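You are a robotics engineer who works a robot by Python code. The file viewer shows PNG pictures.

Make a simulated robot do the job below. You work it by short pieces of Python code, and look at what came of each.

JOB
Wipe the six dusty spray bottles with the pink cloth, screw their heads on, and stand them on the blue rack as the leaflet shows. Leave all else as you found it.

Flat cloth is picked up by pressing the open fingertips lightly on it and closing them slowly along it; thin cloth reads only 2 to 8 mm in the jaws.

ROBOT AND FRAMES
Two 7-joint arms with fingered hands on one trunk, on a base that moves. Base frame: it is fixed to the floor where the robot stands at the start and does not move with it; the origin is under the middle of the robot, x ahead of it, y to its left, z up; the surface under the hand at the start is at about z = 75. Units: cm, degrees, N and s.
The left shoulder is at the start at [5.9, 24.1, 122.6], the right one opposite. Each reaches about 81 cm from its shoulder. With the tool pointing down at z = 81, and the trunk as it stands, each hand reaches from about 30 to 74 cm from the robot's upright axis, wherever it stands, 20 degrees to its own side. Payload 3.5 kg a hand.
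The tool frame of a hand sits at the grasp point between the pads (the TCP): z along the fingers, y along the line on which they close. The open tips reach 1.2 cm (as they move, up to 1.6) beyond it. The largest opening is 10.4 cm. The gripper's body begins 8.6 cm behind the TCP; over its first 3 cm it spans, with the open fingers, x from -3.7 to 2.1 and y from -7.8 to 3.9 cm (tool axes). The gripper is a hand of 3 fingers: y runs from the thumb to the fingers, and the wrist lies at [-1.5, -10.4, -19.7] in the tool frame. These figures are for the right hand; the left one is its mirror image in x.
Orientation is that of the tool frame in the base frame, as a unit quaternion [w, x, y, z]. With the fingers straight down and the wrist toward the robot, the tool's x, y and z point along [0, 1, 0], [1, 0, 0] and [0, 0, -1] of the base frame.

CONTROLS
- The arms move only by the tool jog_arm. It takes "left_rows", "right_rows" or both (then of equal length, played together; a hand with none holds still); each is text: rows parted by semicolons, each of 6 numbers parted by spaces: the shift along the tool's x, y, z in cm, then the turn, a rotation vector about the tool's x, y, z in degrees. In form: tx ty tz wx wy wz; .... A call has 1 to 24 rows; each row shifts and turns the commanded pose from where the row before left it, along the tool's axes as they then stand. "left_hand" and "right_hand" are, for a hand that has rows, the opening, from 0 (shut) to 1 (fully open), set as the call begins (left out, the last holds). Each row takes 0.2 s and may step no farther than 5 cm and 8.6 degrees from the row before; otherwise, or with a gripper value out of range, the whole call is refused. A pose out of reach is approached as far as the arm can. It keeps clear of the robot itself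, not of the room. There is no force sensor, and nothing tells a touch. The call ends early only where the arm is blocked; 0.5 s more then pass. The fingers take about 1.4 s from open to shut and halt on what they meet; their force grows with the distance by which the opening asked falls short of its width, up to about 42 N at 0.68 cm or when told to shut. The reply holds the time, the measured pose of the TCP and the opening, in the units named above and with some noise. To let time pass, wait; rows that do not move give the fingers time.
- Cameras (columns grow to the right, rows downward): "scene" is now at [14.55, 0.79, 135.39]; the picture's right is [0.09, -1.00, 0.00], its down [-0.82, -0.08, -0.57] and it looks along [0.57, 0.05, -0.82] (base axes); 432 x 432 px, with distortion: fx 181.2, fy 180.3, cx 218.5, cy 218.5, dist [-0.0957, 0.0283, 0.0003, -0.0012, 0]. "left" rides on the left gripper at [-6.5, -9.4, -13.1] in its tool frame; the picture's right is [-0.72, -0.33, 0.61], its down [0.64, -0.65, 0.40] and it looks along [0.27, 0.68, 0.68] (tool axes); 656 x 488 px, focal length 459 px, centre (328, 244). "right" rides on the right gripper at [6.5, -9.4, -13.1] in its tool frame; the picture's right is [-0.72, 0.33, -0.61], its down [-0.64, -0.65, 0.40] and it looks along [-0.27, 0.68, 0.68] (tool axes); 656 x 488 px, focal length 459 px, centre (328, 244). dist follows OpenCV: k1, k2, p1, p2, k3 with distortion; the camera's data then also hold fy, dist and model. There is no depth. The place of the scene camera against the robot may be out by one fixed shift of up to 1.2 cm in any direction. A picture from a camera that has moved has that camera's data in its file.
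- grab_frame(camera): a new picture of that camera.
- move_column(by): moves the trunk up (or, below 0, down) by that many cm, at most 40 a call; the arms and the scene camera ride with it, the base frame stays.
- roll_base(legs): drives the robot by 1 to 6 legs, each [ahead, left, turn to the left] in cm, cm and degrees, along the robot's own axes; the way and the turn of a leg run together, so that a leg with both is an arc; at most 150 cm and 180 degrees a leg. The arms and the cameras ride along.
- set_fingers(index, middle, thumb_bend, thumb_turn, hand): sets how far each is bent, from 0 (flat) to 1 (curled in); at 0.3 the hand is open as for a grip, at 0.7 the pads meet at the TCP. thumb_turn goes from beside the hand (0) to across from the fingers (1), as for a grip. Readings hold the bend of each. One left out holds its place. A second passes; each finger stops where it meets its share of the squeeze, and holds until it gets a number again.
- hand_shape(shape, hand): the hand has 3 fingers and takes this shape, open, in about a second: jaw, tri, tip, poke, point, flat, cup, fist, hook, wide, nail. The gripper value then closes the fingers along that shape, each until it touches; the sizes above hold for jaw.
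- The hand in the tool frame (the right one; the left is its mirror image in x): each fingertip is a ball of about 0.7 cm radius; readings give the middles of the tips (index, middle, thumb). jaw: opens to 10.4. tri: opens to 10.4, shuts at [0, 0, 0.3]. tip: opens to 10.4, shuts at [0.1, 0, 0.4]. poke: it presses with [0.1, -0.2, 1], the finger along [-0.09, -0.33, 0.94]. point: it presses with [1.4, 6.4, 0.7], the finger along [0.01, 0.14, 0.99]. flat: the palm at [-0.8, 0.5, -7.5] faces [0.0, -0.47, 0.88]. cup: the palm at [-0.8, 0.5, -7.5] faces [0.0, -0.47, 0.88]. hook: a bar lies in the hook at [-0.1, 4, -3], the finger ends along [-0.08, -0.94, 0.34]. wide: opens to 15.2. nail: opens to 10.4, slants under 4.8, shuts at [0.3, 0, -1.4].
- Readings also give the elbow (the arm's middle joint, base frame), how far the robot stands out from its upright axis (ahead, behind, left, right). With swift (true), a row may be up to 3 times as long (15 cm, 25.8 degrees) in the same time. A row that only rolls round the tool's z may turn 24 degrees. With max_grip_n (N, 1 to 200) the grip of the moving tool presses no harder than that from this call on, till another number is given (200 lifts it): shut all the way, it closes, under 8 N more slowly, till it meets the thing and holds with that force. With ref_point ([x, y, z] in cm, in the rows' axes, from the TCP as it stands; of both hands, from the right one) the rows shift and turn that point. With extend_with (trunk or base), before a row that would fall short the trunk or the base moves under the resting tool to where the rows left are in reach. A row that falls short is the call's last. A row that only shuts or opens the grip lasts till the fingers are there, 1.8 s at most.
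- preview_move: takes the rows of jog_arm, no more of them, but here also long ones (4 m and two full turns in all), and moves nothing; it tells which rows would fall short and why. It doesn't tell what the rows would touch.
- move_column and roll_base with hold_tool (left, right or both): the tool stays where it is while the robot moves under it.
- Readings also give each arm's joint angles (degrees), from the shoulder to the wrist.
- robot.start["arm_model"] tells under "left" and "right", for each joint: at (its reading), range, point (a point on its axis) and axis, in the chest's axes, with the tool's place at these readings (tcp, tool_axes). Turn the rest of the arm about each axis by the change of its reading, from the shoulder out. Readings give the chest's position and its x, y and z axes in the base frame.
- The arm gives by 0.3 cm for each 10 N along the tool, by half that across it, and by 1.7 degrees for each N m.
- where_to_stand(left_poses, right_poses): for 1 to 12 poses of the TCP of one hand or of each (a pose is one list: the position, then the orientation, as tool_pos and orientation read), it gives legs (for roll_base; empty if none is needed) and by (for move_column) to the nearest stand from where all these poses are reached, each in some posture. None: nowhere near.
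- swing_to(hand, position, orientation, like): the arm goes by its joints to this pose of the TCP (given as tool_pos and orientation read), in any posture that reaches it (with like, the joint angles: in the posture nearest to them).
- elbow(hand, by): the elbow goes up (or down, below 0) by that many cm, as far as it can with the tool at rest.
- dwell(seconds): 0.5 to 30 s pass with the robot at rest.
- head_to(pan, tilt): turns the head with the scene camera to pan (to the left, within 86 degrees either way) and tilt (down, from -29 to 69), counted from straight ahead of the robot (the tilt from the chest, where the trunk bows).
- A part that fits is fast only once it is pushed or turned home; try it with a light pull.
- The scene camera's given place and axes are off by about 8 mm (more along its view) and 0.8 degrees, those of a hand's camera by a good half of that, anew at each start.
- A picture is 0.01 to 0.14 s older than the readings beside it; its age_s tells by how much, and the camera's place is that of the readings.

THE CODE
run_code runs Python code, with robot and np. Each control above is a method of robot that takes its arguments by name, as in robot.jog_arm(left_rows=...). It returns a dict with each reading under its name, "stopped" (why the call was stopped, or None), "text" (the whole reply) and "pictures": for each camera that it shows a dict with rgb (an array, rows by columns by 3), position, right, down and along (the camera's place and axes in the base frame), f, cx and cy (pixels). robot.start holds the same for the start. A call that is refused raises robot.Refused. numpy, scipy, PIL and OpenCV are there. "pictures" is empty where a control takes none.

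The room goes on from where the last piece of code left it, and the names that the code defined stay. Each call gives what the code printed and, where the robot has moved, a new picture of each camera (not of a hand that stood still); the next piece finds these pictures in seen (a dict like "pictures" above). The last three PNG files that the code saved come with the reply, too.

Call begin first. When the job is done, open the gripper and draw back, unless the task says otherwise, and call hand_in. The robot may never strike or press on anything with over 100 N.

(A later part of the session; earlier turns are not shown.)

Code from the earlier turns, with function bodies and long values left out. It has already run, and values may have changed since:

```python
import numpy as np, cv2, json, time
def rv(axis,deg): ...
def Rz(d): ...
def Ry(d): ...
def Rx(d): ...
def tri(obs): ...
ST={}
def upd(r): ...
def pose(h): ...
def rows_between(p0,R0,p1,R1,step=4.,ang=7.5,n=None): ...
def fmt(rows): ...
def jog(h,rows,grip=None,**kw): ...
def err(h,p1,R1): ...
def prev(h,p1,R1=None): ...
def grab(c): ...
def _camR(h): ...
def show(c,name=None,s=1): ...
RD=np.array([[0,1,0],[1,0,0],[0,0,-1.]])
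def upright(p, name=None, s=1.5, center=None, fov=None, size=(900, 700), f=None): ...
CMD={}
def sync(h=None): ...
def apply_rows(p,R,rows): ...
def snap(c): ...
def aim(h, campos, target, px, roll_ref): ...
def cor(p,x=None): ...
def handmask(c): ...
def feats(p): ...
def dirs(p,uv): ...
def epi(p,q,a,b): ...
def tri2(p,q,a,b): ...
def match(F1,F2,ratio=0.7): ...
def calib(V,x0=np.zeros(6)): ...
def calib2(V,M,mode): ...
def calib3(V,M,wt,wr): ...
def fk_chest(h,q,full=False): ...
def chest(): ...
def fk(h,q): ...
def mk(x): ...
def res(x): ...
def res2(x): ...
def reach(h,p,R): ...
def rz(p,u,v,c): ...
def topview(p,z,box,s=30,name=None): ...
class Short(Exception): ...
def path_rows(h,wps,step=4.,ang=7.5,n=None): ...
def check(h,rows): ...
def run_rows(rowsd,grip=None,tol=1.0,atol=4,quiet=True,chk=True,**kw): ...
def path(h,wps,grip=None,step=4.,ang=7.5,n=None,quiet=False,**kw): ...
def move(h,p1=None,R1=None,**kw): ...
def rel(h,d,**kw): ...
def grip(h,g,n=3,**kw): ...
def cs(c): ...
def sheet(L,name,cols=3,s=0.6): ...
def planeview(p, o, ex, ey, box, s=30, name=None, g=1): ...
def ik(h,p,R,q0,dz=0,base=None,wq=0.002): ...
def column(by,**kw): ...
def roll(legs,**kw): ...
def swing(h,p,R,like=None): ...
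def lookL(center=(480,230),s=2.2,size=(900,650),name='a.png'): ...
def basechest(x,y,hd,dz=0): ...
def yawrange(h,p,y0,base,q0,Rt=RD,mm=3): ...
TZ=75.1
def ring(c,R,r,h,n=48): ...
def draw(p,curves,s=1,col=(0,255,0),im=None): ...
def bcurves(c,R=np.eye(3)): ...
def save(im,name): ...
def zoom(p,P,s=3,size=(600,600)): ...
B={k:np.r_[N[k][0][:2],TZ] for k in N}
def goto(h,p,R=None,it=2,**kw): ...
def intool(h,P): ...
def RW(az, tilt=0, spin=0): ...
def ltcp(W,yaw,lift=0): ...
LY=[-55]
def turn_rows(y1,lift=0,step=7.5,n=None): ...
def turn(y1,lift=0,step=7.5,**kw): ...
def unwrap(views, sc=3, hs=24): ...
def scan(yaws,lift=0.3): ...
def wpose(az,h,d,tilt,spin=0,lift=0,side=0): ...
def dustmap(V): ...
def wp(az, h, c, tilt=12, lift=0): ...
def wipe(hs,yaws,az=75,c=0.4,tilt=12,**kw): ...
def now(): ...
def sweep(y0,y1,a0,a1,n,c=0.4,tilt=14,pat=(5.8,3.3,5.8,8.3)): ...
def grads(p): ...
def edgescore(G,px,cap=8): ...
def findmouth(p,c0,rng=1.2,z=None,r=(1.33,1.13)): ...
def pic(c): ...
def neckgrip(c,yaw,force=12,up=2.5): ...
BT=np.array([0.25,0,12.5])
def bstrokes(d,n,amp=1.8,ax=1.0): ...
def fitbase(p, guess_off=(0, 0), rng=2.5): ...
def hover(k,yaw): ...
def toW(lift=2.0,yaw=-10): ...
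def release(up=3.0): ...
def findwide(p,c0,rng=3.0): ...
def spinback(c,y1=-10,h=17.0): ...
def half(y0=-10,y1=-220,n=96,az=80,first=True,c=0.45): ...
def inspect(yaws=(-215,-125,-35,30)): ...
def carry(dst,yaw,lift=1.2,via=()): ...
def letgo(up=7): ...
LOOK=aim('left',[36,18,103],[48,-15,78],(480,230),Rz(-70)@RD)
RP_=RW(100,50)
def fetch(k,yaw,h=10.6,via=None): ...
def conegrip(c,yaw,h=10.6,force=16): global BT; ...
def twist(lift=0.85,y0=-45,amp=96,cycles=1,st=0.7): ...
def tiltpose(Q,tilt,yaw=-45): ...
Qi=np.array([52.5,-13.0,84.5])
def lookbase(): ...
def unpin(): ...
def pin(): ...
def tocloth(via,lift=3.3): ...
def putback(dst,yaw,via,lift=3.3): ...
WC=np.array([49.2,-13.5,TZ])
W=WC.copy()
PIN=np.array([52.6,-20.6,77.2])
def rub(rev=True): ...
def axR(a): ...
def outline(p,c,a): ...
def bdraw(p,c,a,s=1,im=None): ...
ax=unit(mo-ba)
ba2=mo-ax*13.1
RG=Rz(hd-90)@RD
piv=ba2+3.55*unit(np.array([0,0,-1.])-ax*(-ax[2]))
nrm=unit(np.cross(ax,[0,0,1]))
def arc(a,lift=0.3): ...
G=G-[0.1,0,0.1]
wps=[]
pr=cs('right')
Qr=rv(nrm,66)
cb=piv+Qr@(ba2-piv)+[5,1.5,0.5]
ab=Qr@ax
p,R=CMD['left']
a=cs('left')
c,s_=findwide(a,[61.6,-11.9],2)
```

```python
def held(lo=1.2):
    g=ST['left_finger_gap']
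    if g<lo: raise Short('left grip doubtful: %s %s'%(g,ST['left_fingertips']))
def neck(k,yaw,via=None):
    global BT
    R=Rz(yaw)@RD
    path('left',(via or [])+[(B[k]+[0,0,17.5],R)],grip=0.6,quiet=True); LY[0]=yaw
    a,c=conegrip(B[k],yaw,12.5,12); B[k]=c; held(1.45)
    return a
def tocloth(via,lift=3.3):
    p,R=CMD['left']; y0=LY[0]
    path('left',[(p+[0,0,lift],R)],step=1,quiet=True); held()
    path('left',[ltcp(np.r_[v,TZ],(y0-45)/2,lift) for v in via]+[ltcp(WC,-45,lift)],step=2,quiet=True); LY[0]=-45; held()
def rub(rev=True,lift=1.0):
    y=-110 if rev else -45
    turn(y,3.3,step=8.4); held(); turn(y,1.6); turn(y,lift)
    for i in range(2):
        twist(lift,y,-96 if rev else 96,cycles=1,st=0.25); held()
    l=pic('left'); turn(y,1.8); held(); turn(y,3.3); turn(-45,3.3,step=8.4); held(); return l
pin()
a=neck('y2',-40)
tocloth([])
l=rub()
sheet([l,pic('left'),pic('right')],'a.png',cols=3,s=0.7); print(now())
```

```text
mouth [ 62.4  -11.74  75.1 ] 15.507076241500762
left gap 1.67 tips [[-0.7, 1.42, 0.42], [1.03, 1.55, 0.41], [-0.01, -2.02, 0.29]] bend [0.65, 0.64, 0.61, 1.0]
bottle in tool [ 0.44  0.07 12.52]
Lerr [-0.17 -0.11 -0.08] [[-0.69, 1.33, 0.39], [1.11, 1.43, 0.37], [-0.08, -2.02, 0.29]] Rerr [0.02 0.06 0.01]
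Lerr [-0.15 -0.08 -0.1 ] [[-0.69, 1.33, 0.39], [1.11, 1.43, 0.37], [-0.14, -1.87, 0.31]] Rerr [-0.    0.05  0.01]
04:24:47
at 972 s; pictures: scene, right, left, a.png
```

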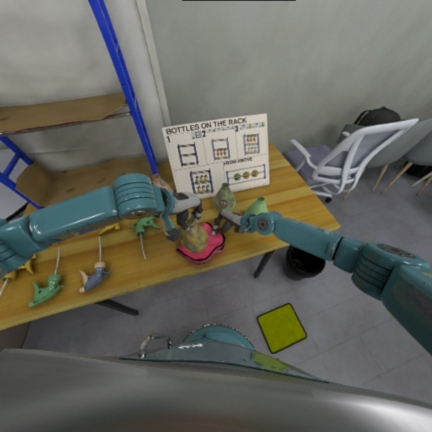

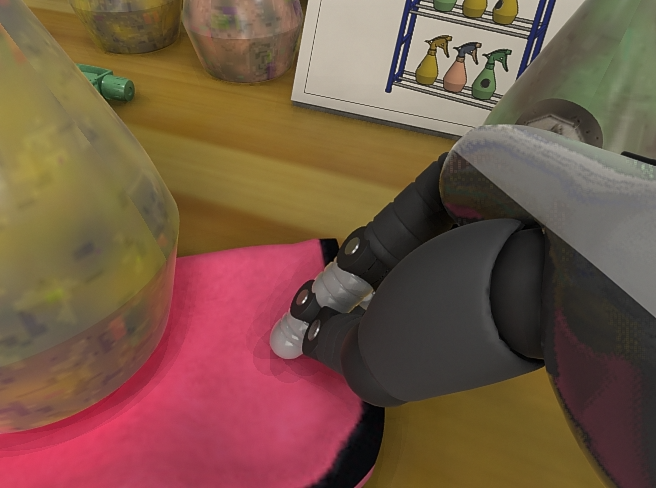

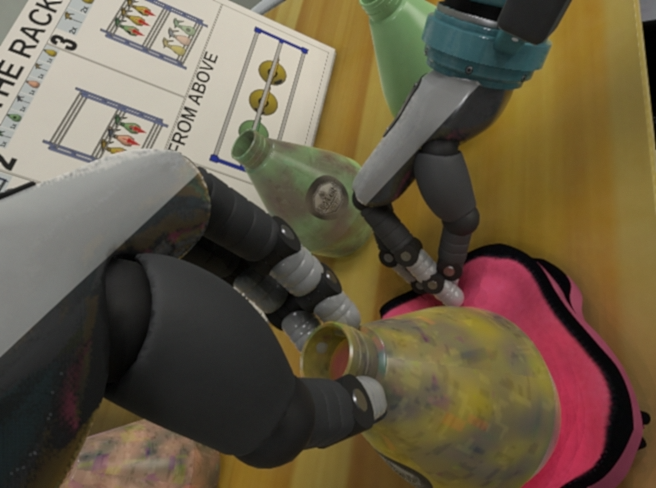

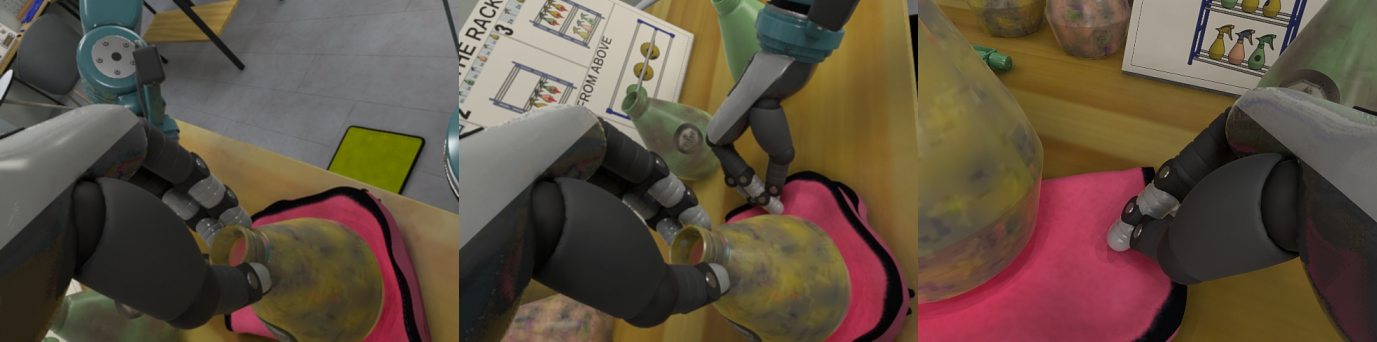

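```python
def rub(rev=True,want=0.16):
    y=-110 if rev else -45
    turn(y,3.3,step=8.4); held(); turn(y,1.6); sync('left'); turn(y,1.3); e0=(pose('left')[0]-CMD['left'][0])[2]
    for lift in (1.0,0.8,0.65,0.5,0.35,0.2):
        turn(y,lift); e=(pose('left')[0]-CMD['left'][0])[2]-e0; print('lift',lift,'give %.2f'%e,ST['left_finger_gap'])
        if e>want: break
    for i in range(2):
        twist(lift,y,-96 if rev else 96,cycles=1,st=0.25); held()
    l=pic('left'); turn(y,1.8); held(); turn(y,3.3); turn(-45,3.3,step=8.4); held(); return l
move('right',PIN-[0,0,0.45],quiet=True); PIN=PIN-[0,0,0.25]
l=rub()
sheet([l,pic('left'),pic('right')],'a.png',cols=3,s=0.7); print(now())
```

```text
lift 1.0 give -0.10 1.57
lift 0.8 give 0.26 1.56
Lerr [0.09 0.21 0.08] [[-0.65, 1.31, 0.41], [1.1, 1.47, 0.35], [0.01, -1.9, 0.29]] Rerr [0.05 0.06 0.17]
Lerr [-0.06  0.12  0.11] [[-0.65, 1.31, 0.41], [1.1, 1.47, 0.35], [0.17, -1.86, 0.26]] Rerr [0.05 0.06 0.17]
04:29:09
at 1000 s; pictures: scene, a.png
```

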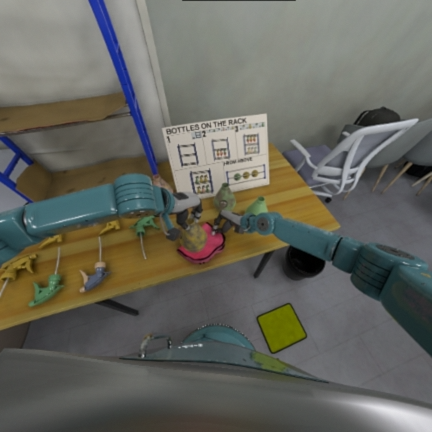

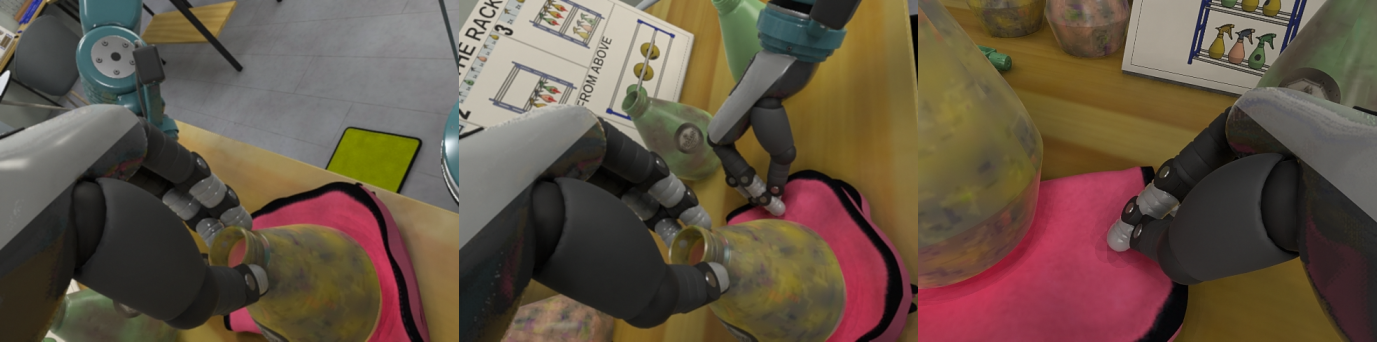

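```python
def lookbase(tilt=45):
    path('left',[ltcp(W,-45,5),tiltpose(Qi,tilt)],step=2.5,ang=6,quiet=True); held()
    r=cs('right'); print(ST['left_fingertips'])
    path('left',[ltcp(W,-45,3.5)],step=2.5,ang=6,quiet=True); held()
    return r
Qi=np.array([52.5,-14.0,84.3])
r=lookbase(); save(r['rgb'],'a.png'); print(now())
```

```text
[[-0.65, 1.31, 0.41], [1.1, 1.47, 0.35], [-0.04, -1.95, 0.33]]
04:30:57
at 1012 s; pictures: scene, a.png
```

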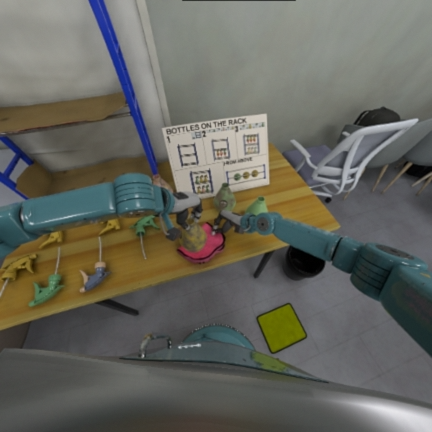

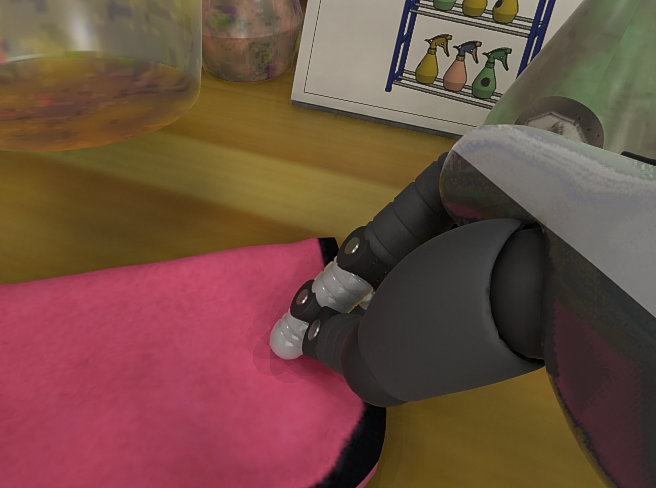

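```python
save(zoom(r,Qi,s=2.5,size=(700,400))['rgb'],'b.png')
def rub(lift=0.5,rev=True,cycles=2):
    y=-100 if rev else -45
    turn(y,3.0,step=8.4); held(); turn(y,1.3); turn(y,lift)
    for i in range(cycles):
        twist(lift,y,-96 if rev else 96,cycles=1,st=0.25); held()
    l=pic('left'); turn(y,1.8); held(); turn(-45,3.3,step=8.4); held(); return l
l=rub(0.5,rev=False)
sheet([l,pic('left'),pic('right')],'a.png',cols=3,s=0.7); print(now())
```

```text
Lerr [-0.06  0.02  0.23] [[-0.6, 1.14, 0.23], [1.03, 1.53, 0.36], [-0.01, -1.7, 0.24]] Rerr [0.03 0.04 0.16]
Lerr [-0.09 -0.1   0.17] [[-0.48, 1.07, 0.37], [1.09, 1.52, 0.35], [-0.01, -1.7, 0.24]] Rerr [0.03 0.04 0.16]
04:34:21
at 1036 s; pictures: scene, b.png, a.png
```

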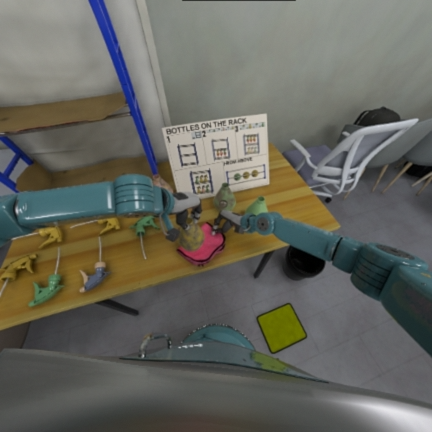

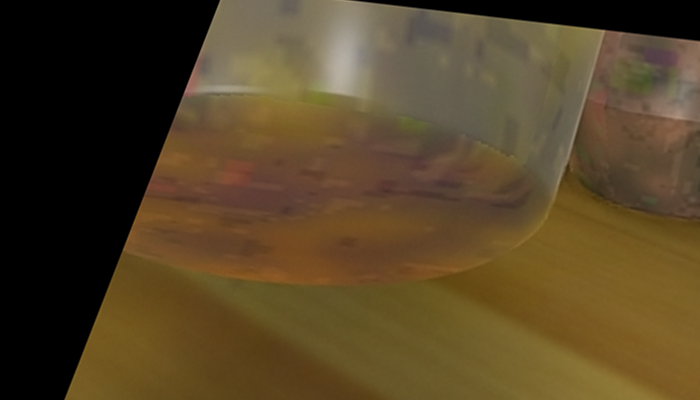

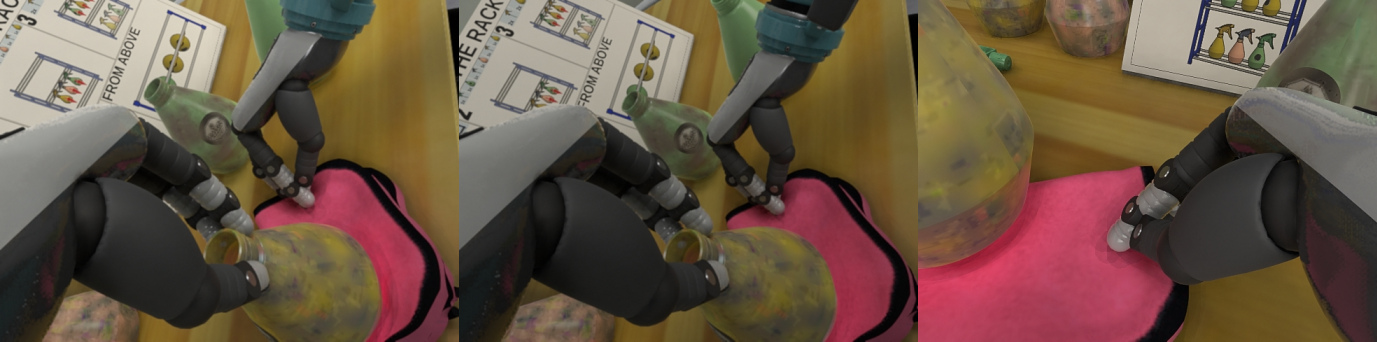

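```python
def regrip(h,force,zb):
    # bottle stands with its base at height zb; open, centre on the mouth, close at height h
    global BT
    R=CMD['left'][1]; c=CMD['left'][0]+R@BT
    grip('left',0.3,n=1); grip('left',0.5,n=2)
    a=cs('left'); c2,s_=findmouth(a,c,1.3,z=zb+12.9); print('mouth',c2,s_)
    if s_<9: save(draw(a,bcurves(c2)),'a.png'); raise Short('mouth not found')
    CMD['left']=pose('left'); BT=np.array([0.2,0,h]); move('left',c2-R@BT,R,step=1,quiet=True)
    grip('left',0.0,n=5,max_grip_n=force); print('bottle in tool',intool('left',c2))
    return draw(a,bcurves(c2))
turn(-45,1.3); turn(-45,0.8)
a=regrip(10.6,14,TZ+0.85)
sheet([a,pic('left'),pic('right')],'a.png',cols=3,s=0.7); print(now())
```

```text
left gap 3.1 tips [[-0.53, 2.34, 0.38], [1.1, 2.33, 0.4], [0.02, -2.37, 0.3]] bend [0.58, 0.58, 0.58, 1.0]
left gap 5.09 tips [[-0.64, 3.28, 0.38], [1.0, 3.26, 0.45], [-0.01, -3.39, 0.27]] bend [0.5, 0.5, 0.5, 1.0]
mouth [ 49.28 -12.72  75.95] 12.54751258265501
left gap 3.51 tips [[-0.63, 2.5, 0.44], [1.06, 2.53, 0.33], [-0.06, -2.6, 0.3]] bend [0.56, 0.57, 0.56, 1.0]
bottle in tool [ 0.17 -0.   10.59]
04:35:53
at 1048 s; pictures: scene, left, a.png
```

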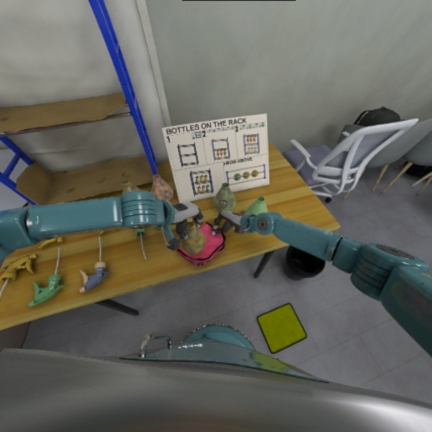

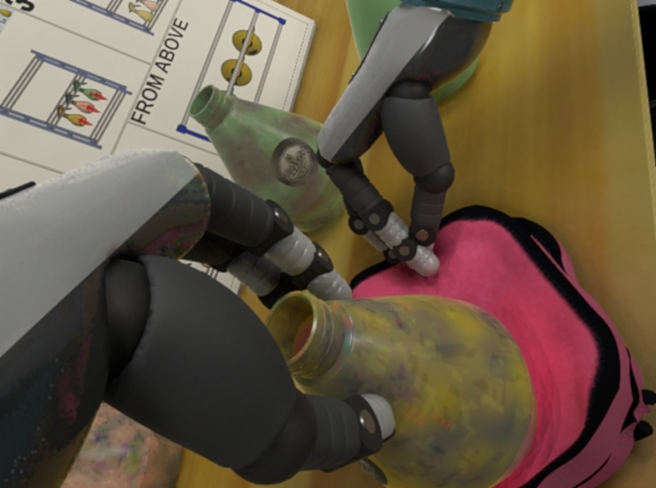

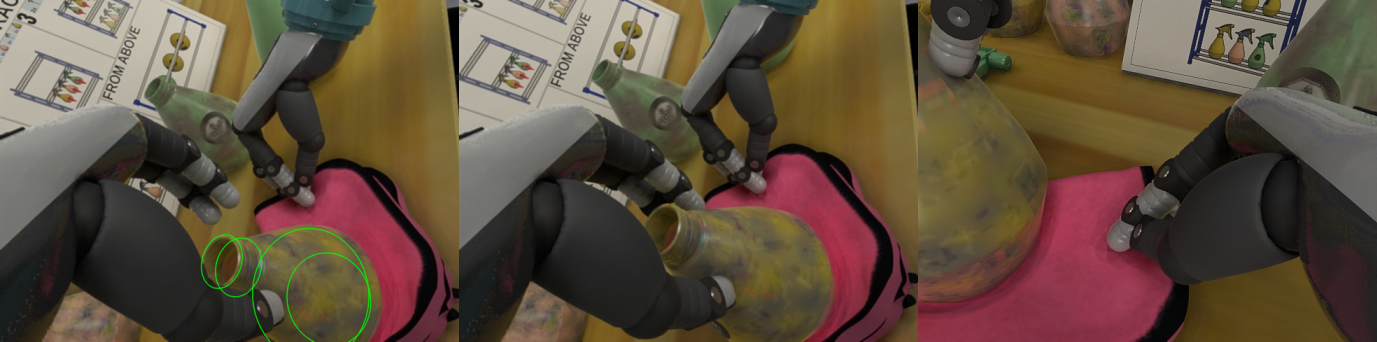

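```python
W=np.array([49.4,-13.0,TZ])
turn(-45,0.7); print(pose('left')[0]-CMD['left'][0])
twist(0.7,-45,96,cycles=1,st=0.9); held(2.8)
l1=pic('left')
twist(0.7,-45,96,cycles=1,st=0.9); held(2.8)
sheet([l1,pic('left'),pic('right')],'a.png',cols=3,s=0.7); print(now())
```

```text
[-0.07 -0.05  0.03]
Lerr [-0.12 -0.15  0.17] [[-0.6, 2.4, 0.38], [1.0, 2.43, 0.4], [-0.06, -2.6, 0.3]] Rerr [0.05 0.04 0.16]
Lerr [-0.1  -0.4   0.09] [[-0.59, 2.4, 0.24], [1.0, 2.43, 0.4], [0.04, -2.48, 0.31]] Rerr [0.05 0.04 0.16]
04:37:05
at 1061 s; pictures: scene, left, a.png
```

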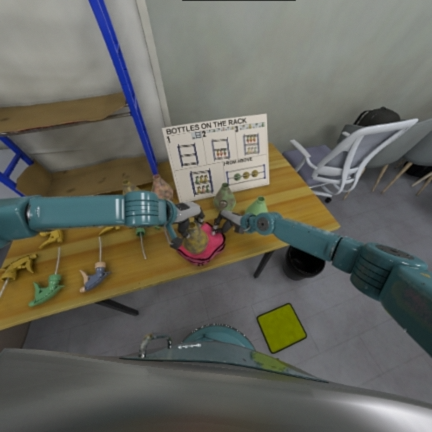

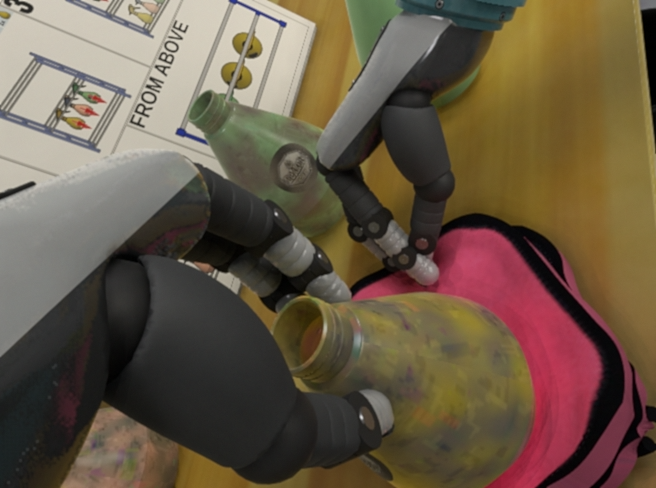

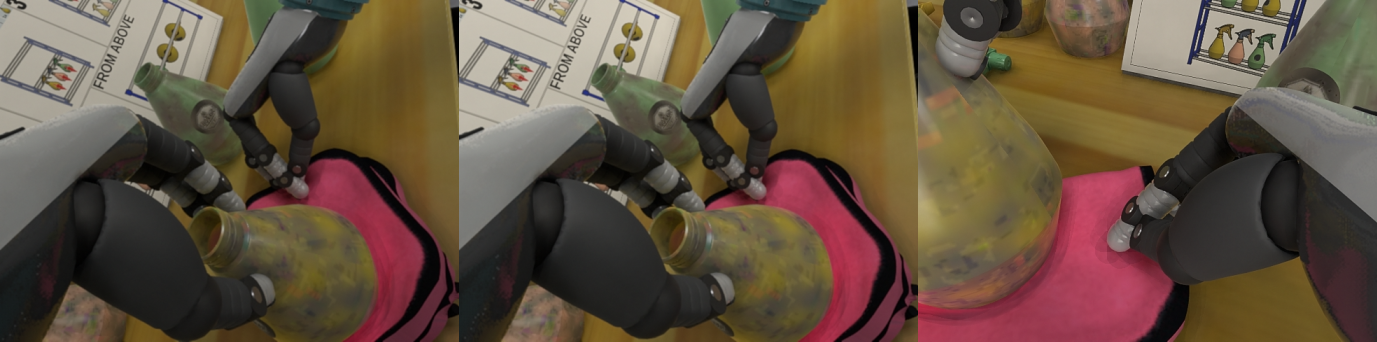

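```python
turn(-45,1.0)
a=regrip(12.5,12,TZ+1.0); held(1.45)
p,R=CMD['left']; path('left',[(p+[0,0,2.5],R)],step=1,quiet=True); held()
Qi=np.array([53.5,-14.0,84.5])
r=lookbase(55); save(np.hstack([r['rgb'],zoom(r,Qi,s=2.3,size=(656,488))['rgb']]),'a.png'); print(now())
```

```text
left gap 3.48 tips [[-0.59, 2.4, 0.24], [0.98, 2.28, 0.41], [-0.06, -2.47, 0.27]] bend [0.58, 0.58, 0.57, 1.0]
left gap 5.24 tips [[-0.58, 3.27, 0.4], [1.04, 3.29, 0.36], [0.04, -3.37, 0.27]] bend [0.5, 0.5, 0.5, 1.0]
mouth [ 49.22 -13.62  76.1 ] 13.630118705545321
left gap 1.98 tips [[-0.53, 1.62, 0.39], [1.11, 1.63, 0.42], [-0.01, -1.83, 0.31]] bend [0.63, 0.63, 0.62, 1.0]
bottle in tool [-0.06  0.21 12.43]
[[-0.53, 1.62, 0.39], [1.13, 1.57, 0.31], [-0.01, -1.83, 0.31]]
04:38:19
at 1075 s; pictures: scene, left, a.png
```

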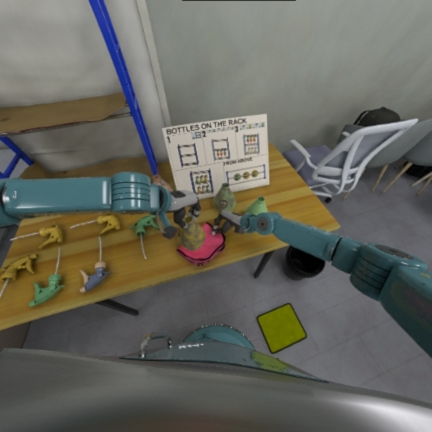

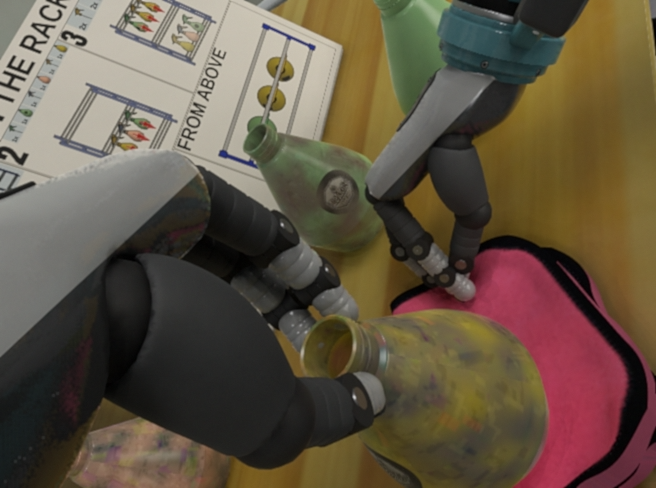

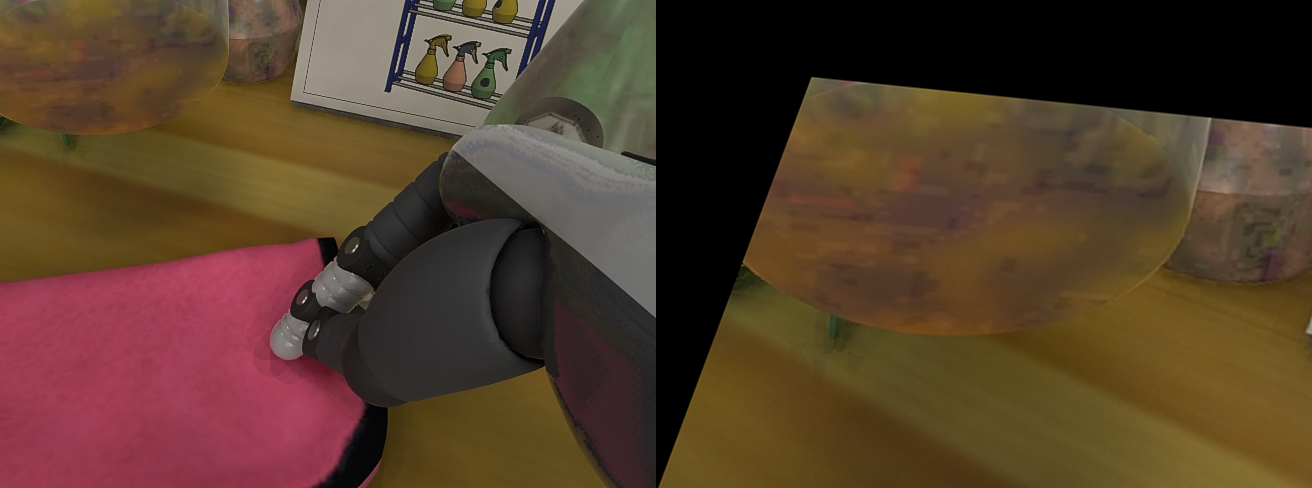

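```python
def putback(dst,yaw,via=(),lift=3.3):
    y0=LY[0]
    path('left',[ltcp(np.r_[v,TZ],(yaw+y0)/2,lift) for v in via]+[ltcp(dst,yaw,min(lift,2))],step=2,quiet=True); LY[0]=yaw; held()
    path('left',[ltcp(dst,yaw,0.1)],step=1,quiet=True)
    letgo(); return draw(pic('left'),bcurves(dst))
B['y2']=np.array([63.8,-14.5,TZ])
b=putback(B['y2'],-40)
move('left',*LOOK,quiet=True)
path('right',[(PIN+[0,0,3],RP_),([47,-27,89],RP_)],quiet=True)
pr=cs('right'); ps=pic('scene')
sheet([b,topview(pr,76.3,(36,60,-30,-2),24)],'a.png',cols=2,s=1); print(now())
```

```text
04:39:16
at 1086 s; pictures: scene, right, left, a.png
```

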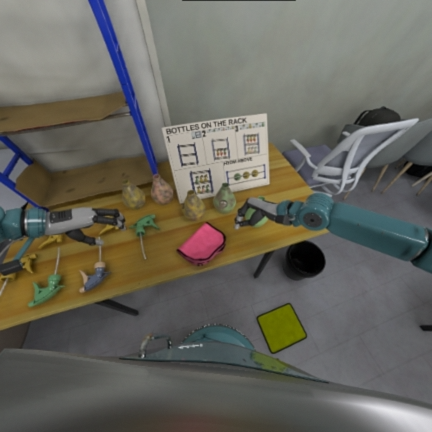

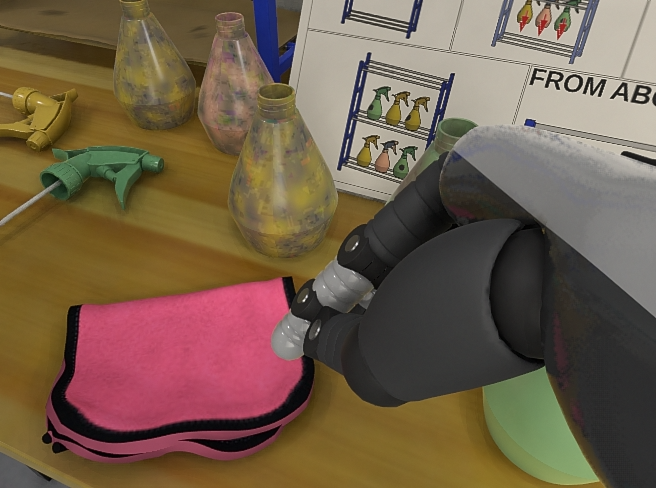

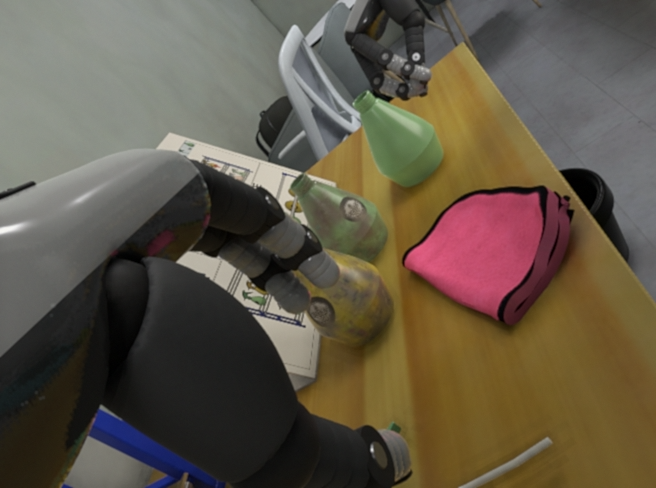

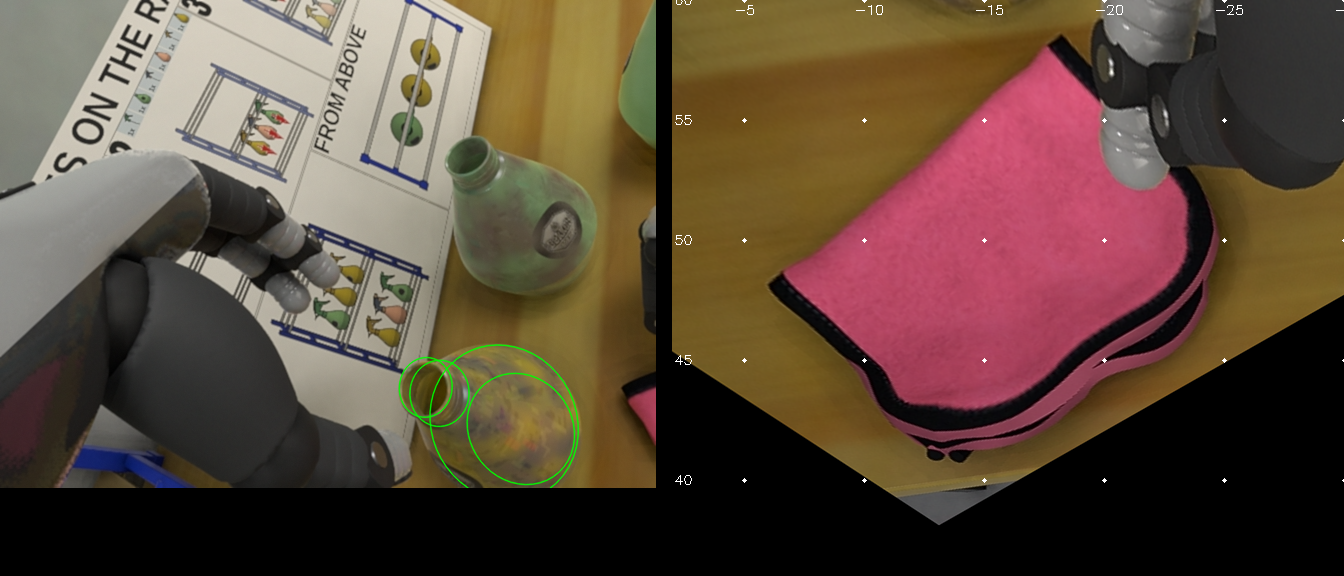

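```python
RC=Rz(104)@RD; CC=np.array([49.0,-15.6])
path('right',[(np.r_[CC,84],RC)],grip=0.85,quiet=True); sync('right')
move('right',np.r_[CC,76.65],step=1.5); upd(robot.dwell(seconds=0.5)); print(pose('right')[0])
grip('right',0.0,n=10,max_grip_n=30)
ims=[lookL(name=None,size=(600,560),s=2.2,center=(480,240))]
move('right',np.r_[CC,80],step=0.8,quiet=True); move('right',np.r_[CC,88],step=2)
ims.append(lookL(name=None,size=(600,560),s=2.0,center=(450,170)))
sheet(ims,'a.png',cols=2,s=1); print(now(),ST['right_fingertips'])
```

```text
right at [ 49.06 -15.48  76.7 ] err [0.06 0.12 0.05] 0.1 deg gap 8.97 q [64.6, -13.0, -82.0, 26.4, 102.3, -65.3, -93.0]
[ 49.06 -15.49  76.67]
right gap 3.24 tips [[0.57, 2.06, 0.4], [-1.13, 1.87, 0.37], [-0.04, -2.78, 0.35]] bend [0.59, 0.61, 0.55, 1.0]
right at [ 48.96 -15.68  87.79] err [-0.04 -0.08 -0.21] 0.1 deg gap 0.01 q [75.1, -0.2, -84.3, 57.7, 103.6, -67.3, -70.3]
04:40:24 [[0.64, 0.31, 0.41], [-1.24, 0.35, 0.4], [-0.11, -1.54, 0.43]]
at 1101 s; pictures: scene, right, a.png
```

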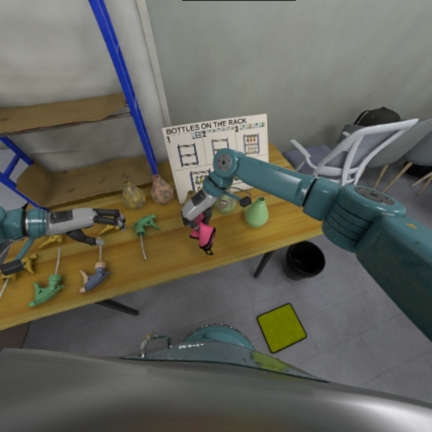

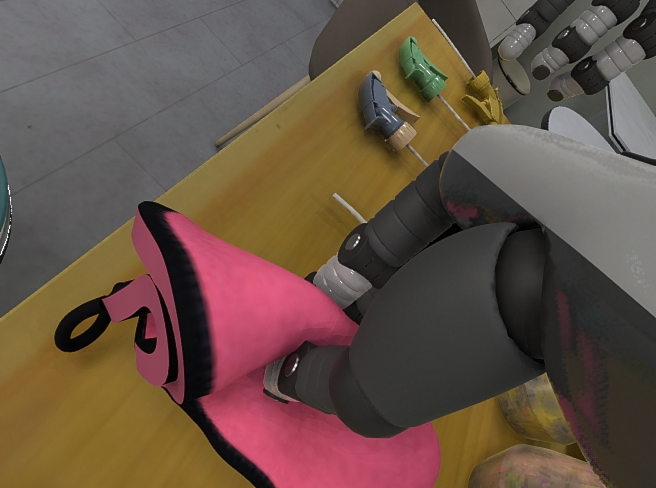

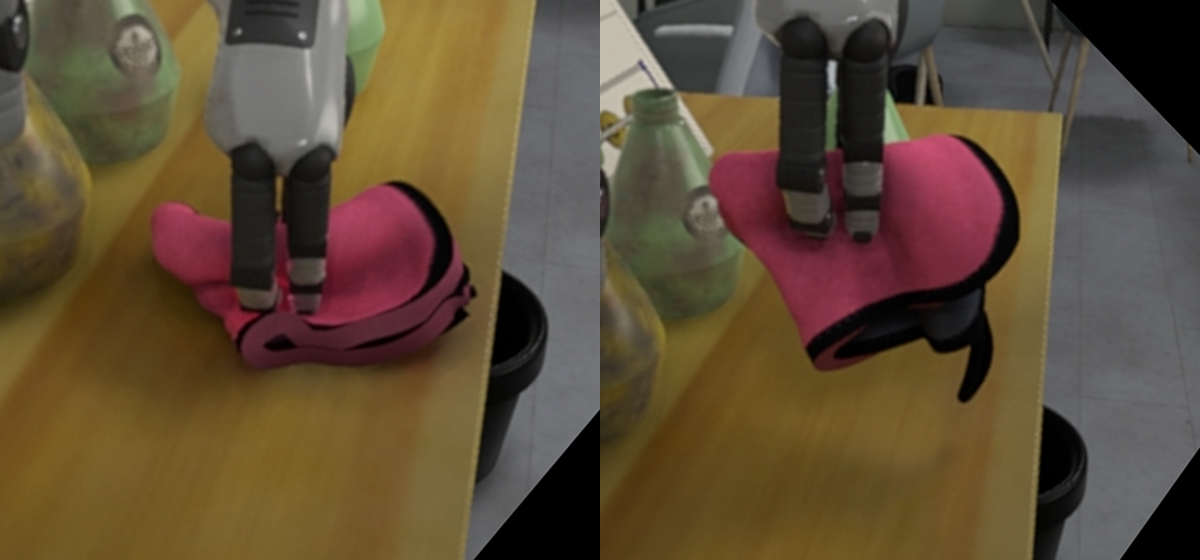

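```python
W=np.array([49.,-12.,TZ])
STAND=(np.array([45.5,-30,89.]),RW(70,30))
path('right',[([47,-24,92],Rz(80)@Ry(-25)@RD),STAND])
def toW(yaw=-10,via=(),lift=1.5):
    p,R=CMD['left']; y0=LY[0]
    path('left',[(p+[0,0,lift],R)],step=0.8,quiet=True); held()
    path('left',[ltcp(np.r_[v,TZ],y0,lift) for v in via]+[ltcp(W,yaw,lift)],step=2,quiet=True); LY[0]=yaw; held()
    turn(yaw,0.1)
a=neck('y2',-30,via=[([56,-4,96],Rz(-40)@RD)])
toW(-10)
a=regrip(10.6,16,TZ); held(2.8)
sheet([a,pic('left'),pic('right')],'a.png',cols=3,s=0.7); print(now())
```

```text
right at [ 45.65 -29.84  89.03] err [0.15 0.16 0.03] 0.3 deg gap 0.01 q [68.4, 49.4, -107.6, 112.8, 145.9, 27.9, -7.6]
mouth [ 63.78 -14.24  75.1 ] 15.20802997367013
left gap 1.58 tips [[-0.61, 1.39, 0.5], [1.11, 1.39, 0.38], [0.09, -2.11, 0.33]] bend [0.64, 0.65, 0.61, 1.0]
bottle in tool [ 0.18  0.01 12.54]
left gap 3.15 tips [[-0.63, 2.28, 0.45], [1.16, 2.24, 0.41], [0.03, -2.37, 0.25]] bend [0.58, 0.58, 0.58, 1.0]
left gap 5.11 tips [[-0.61, 3.23, 0.46], [1.07, 3.27, 0.44], [0.02, -3.44, 0.29]] bend [0.5, 0.51, 0.51, 1.0]
mouth [ 48.52 -12.54  75.1 ] 13.771726917619436
left gap 3.4 tips [[-0.6, 2.4, 0.38], [1.11, 2.2, 0.39], [-0.08, -2.6, 0.32]] bend [0.57, 0.58, 0.57, 1.0]
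bottle in tool [-0.06 -0.02 10.67]
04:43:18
at 1126 s; pictures: scene, right, left, a.png
```

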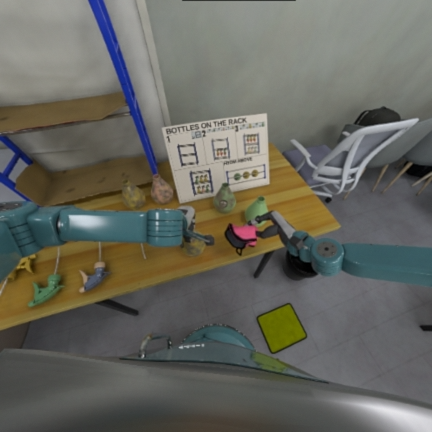

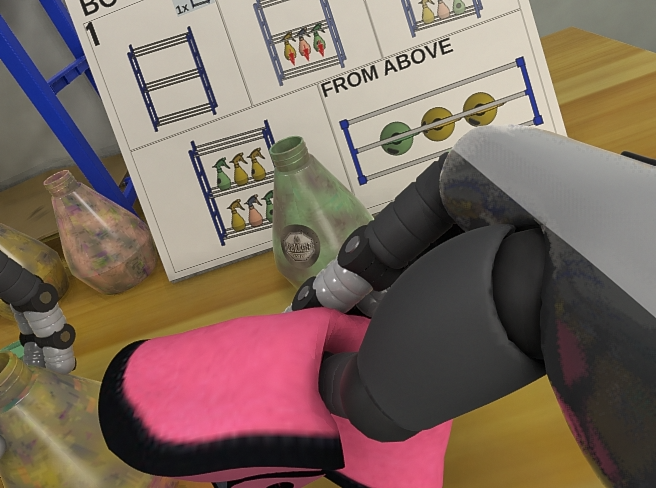

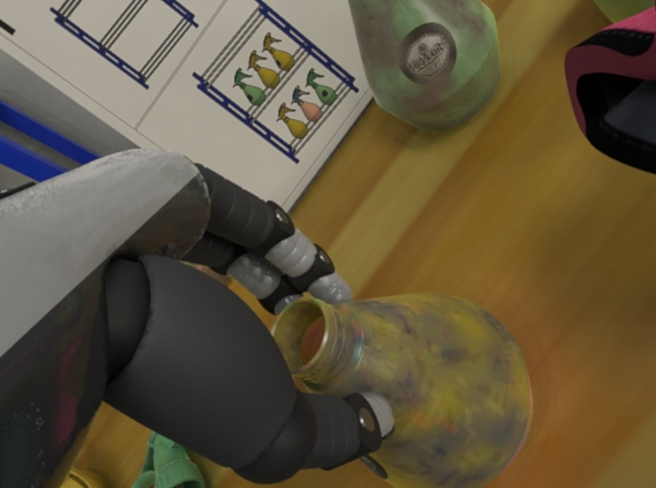

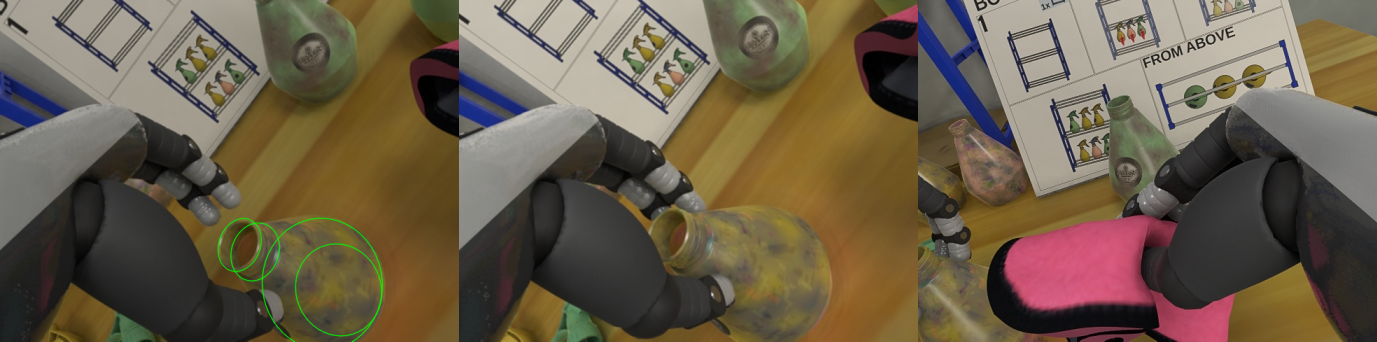

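```python
turn(-10,0.1); turn(45,0.0,step=8.4)
move('right',*wp(62,7.6,6,14)); sync('right')
ims=[]
for c in (2.0,1.2,0.7):
    move('right',*wp(62,5.4,c,14),step=1.5,quiet=True); upd(robot.dwell(seconds=0.5))
    print(c,CMD['right'][1].T@(pose('right')[0]-CMD['right'][0]),pose('left')[0]-CMD['left'][0],ST['right_joint angles'])
sheet([pic('left'),pic('right'),zoom(pic('scene'),W+[0,-3,8],s=7,size=(656,488))],'a.png',cols=3,s=0.7); print(now())
```

```text
right at [ 43.85 -21.97  82.72] err [ 0.11 -0.09  0.02] 0.3 deg gap 0.01 q [40.0, 33.6, -94.8, 96.7, 111.1, 39.4, 17.1]
2.0 [-0.09 -0.13  0.05] [0.24 0.16 0.29] [38.4, 25.1, -94.0, 87.0, 109.2, 39.3, 19.1]
1.2 [-0.03 -0.11  0.04] [0.26 0.18 0.29] [38.4, 23.8, -93.7, 86.0, 109.8, 39.2, 18.4]
0.7 [-0.19 -0.16  0.07] [0.27 0.22 0.26] [38.3, 22.9, -93.5, 85.4, 110.3, 39.1, 17.8]
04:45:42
at 1139 s; pictures: scene, right, left, a.png
```

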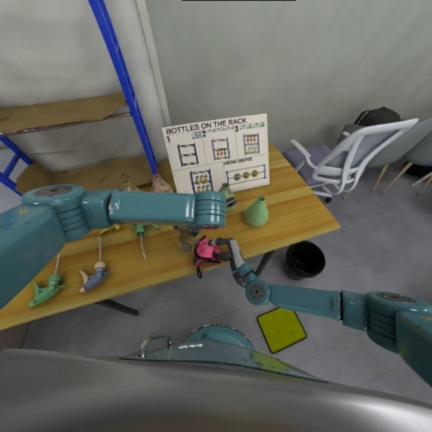

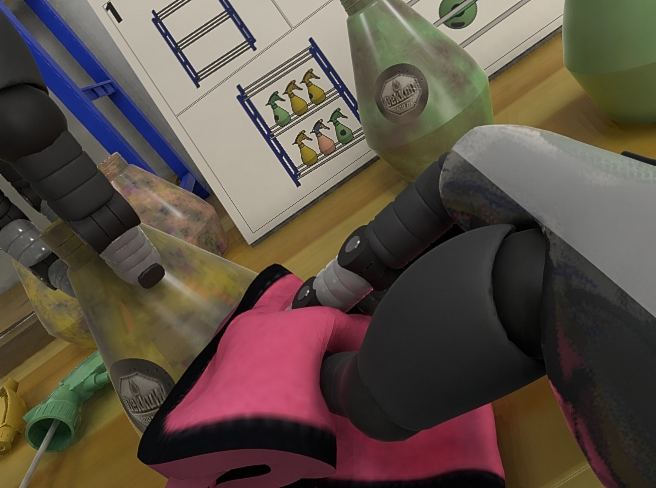

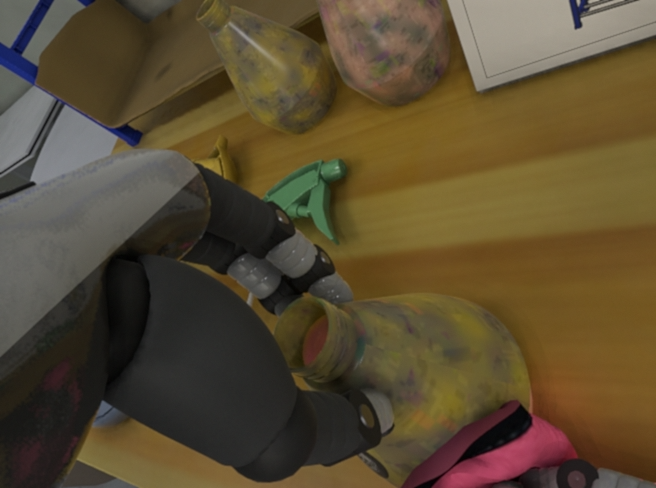

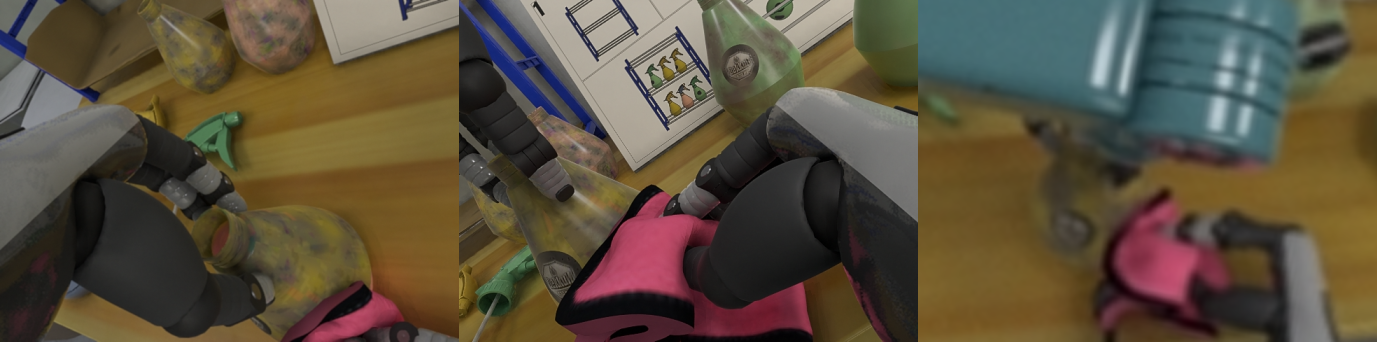

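```python
def sweep(y0,y1,a0,a1,n,c=0.45,tilt=14,pat=(5.4,3.2,5.4,7.6),lo=2.7):
    hs=[pat[i%len(pat)] for i in range(n)]; ys=np.linspace(y0,y1,n); azs=np.linspace(a0,a1,n)
    for i in range(0,n,24): wipe(hs[i:i+24],ys[i:i+24],azs[i:i+24],c,tilt); held(lo)
sweep(45,40,60,61,12)
sweep(40,-40,61,72,36)
sheet([pic('left'),pic('right')],'a.png',cols=2,s=1); print(now())
```

```text
t 1147.0 Rerr [-0.28  0.04 -0.04] Lerr [0.36 0.2  0.23] L 3.12 [[-0.57, 2.47, 0.35], [1.16, 2.28, 0.44], [-0.12, -2.41, 0.35]] R 0.01 [[0.73, -0.17, 0.33], [-1.05, 0.68, 0.74], [-0.95, -1.23, 0.18]]
t 1153.0 Rerr [-0.3   0.2  -0.04] Lerr [0.3  0.07 0.4 ] L 3.15 [[-0.57, 2.47, 0.35], [1.07, 2.39, 0.41], [0.02, -2.51, 0.31]] R 0.01 [[0.73, -0.17, 0.33], [-1.05, 0.68, 0.74], [-0.95, -1.23, 0.18]]
t 1156.6 Rerr [-0.29  0.08 -0.29] Lerr [0.3  0.04 0.35] L 3.09 [[-0.57, 2.47, 0.35], [1.07, 2.39, 0.41], [-0.07, -2.55, 0.34]] R 0.01 [[0.73, -0.17, 0.33], [-1.05, 0.68, 0.74], [-0.95, -1.23, 0.18]]
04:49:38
at 1158 s; pictures: scene, right, left, a.png
```

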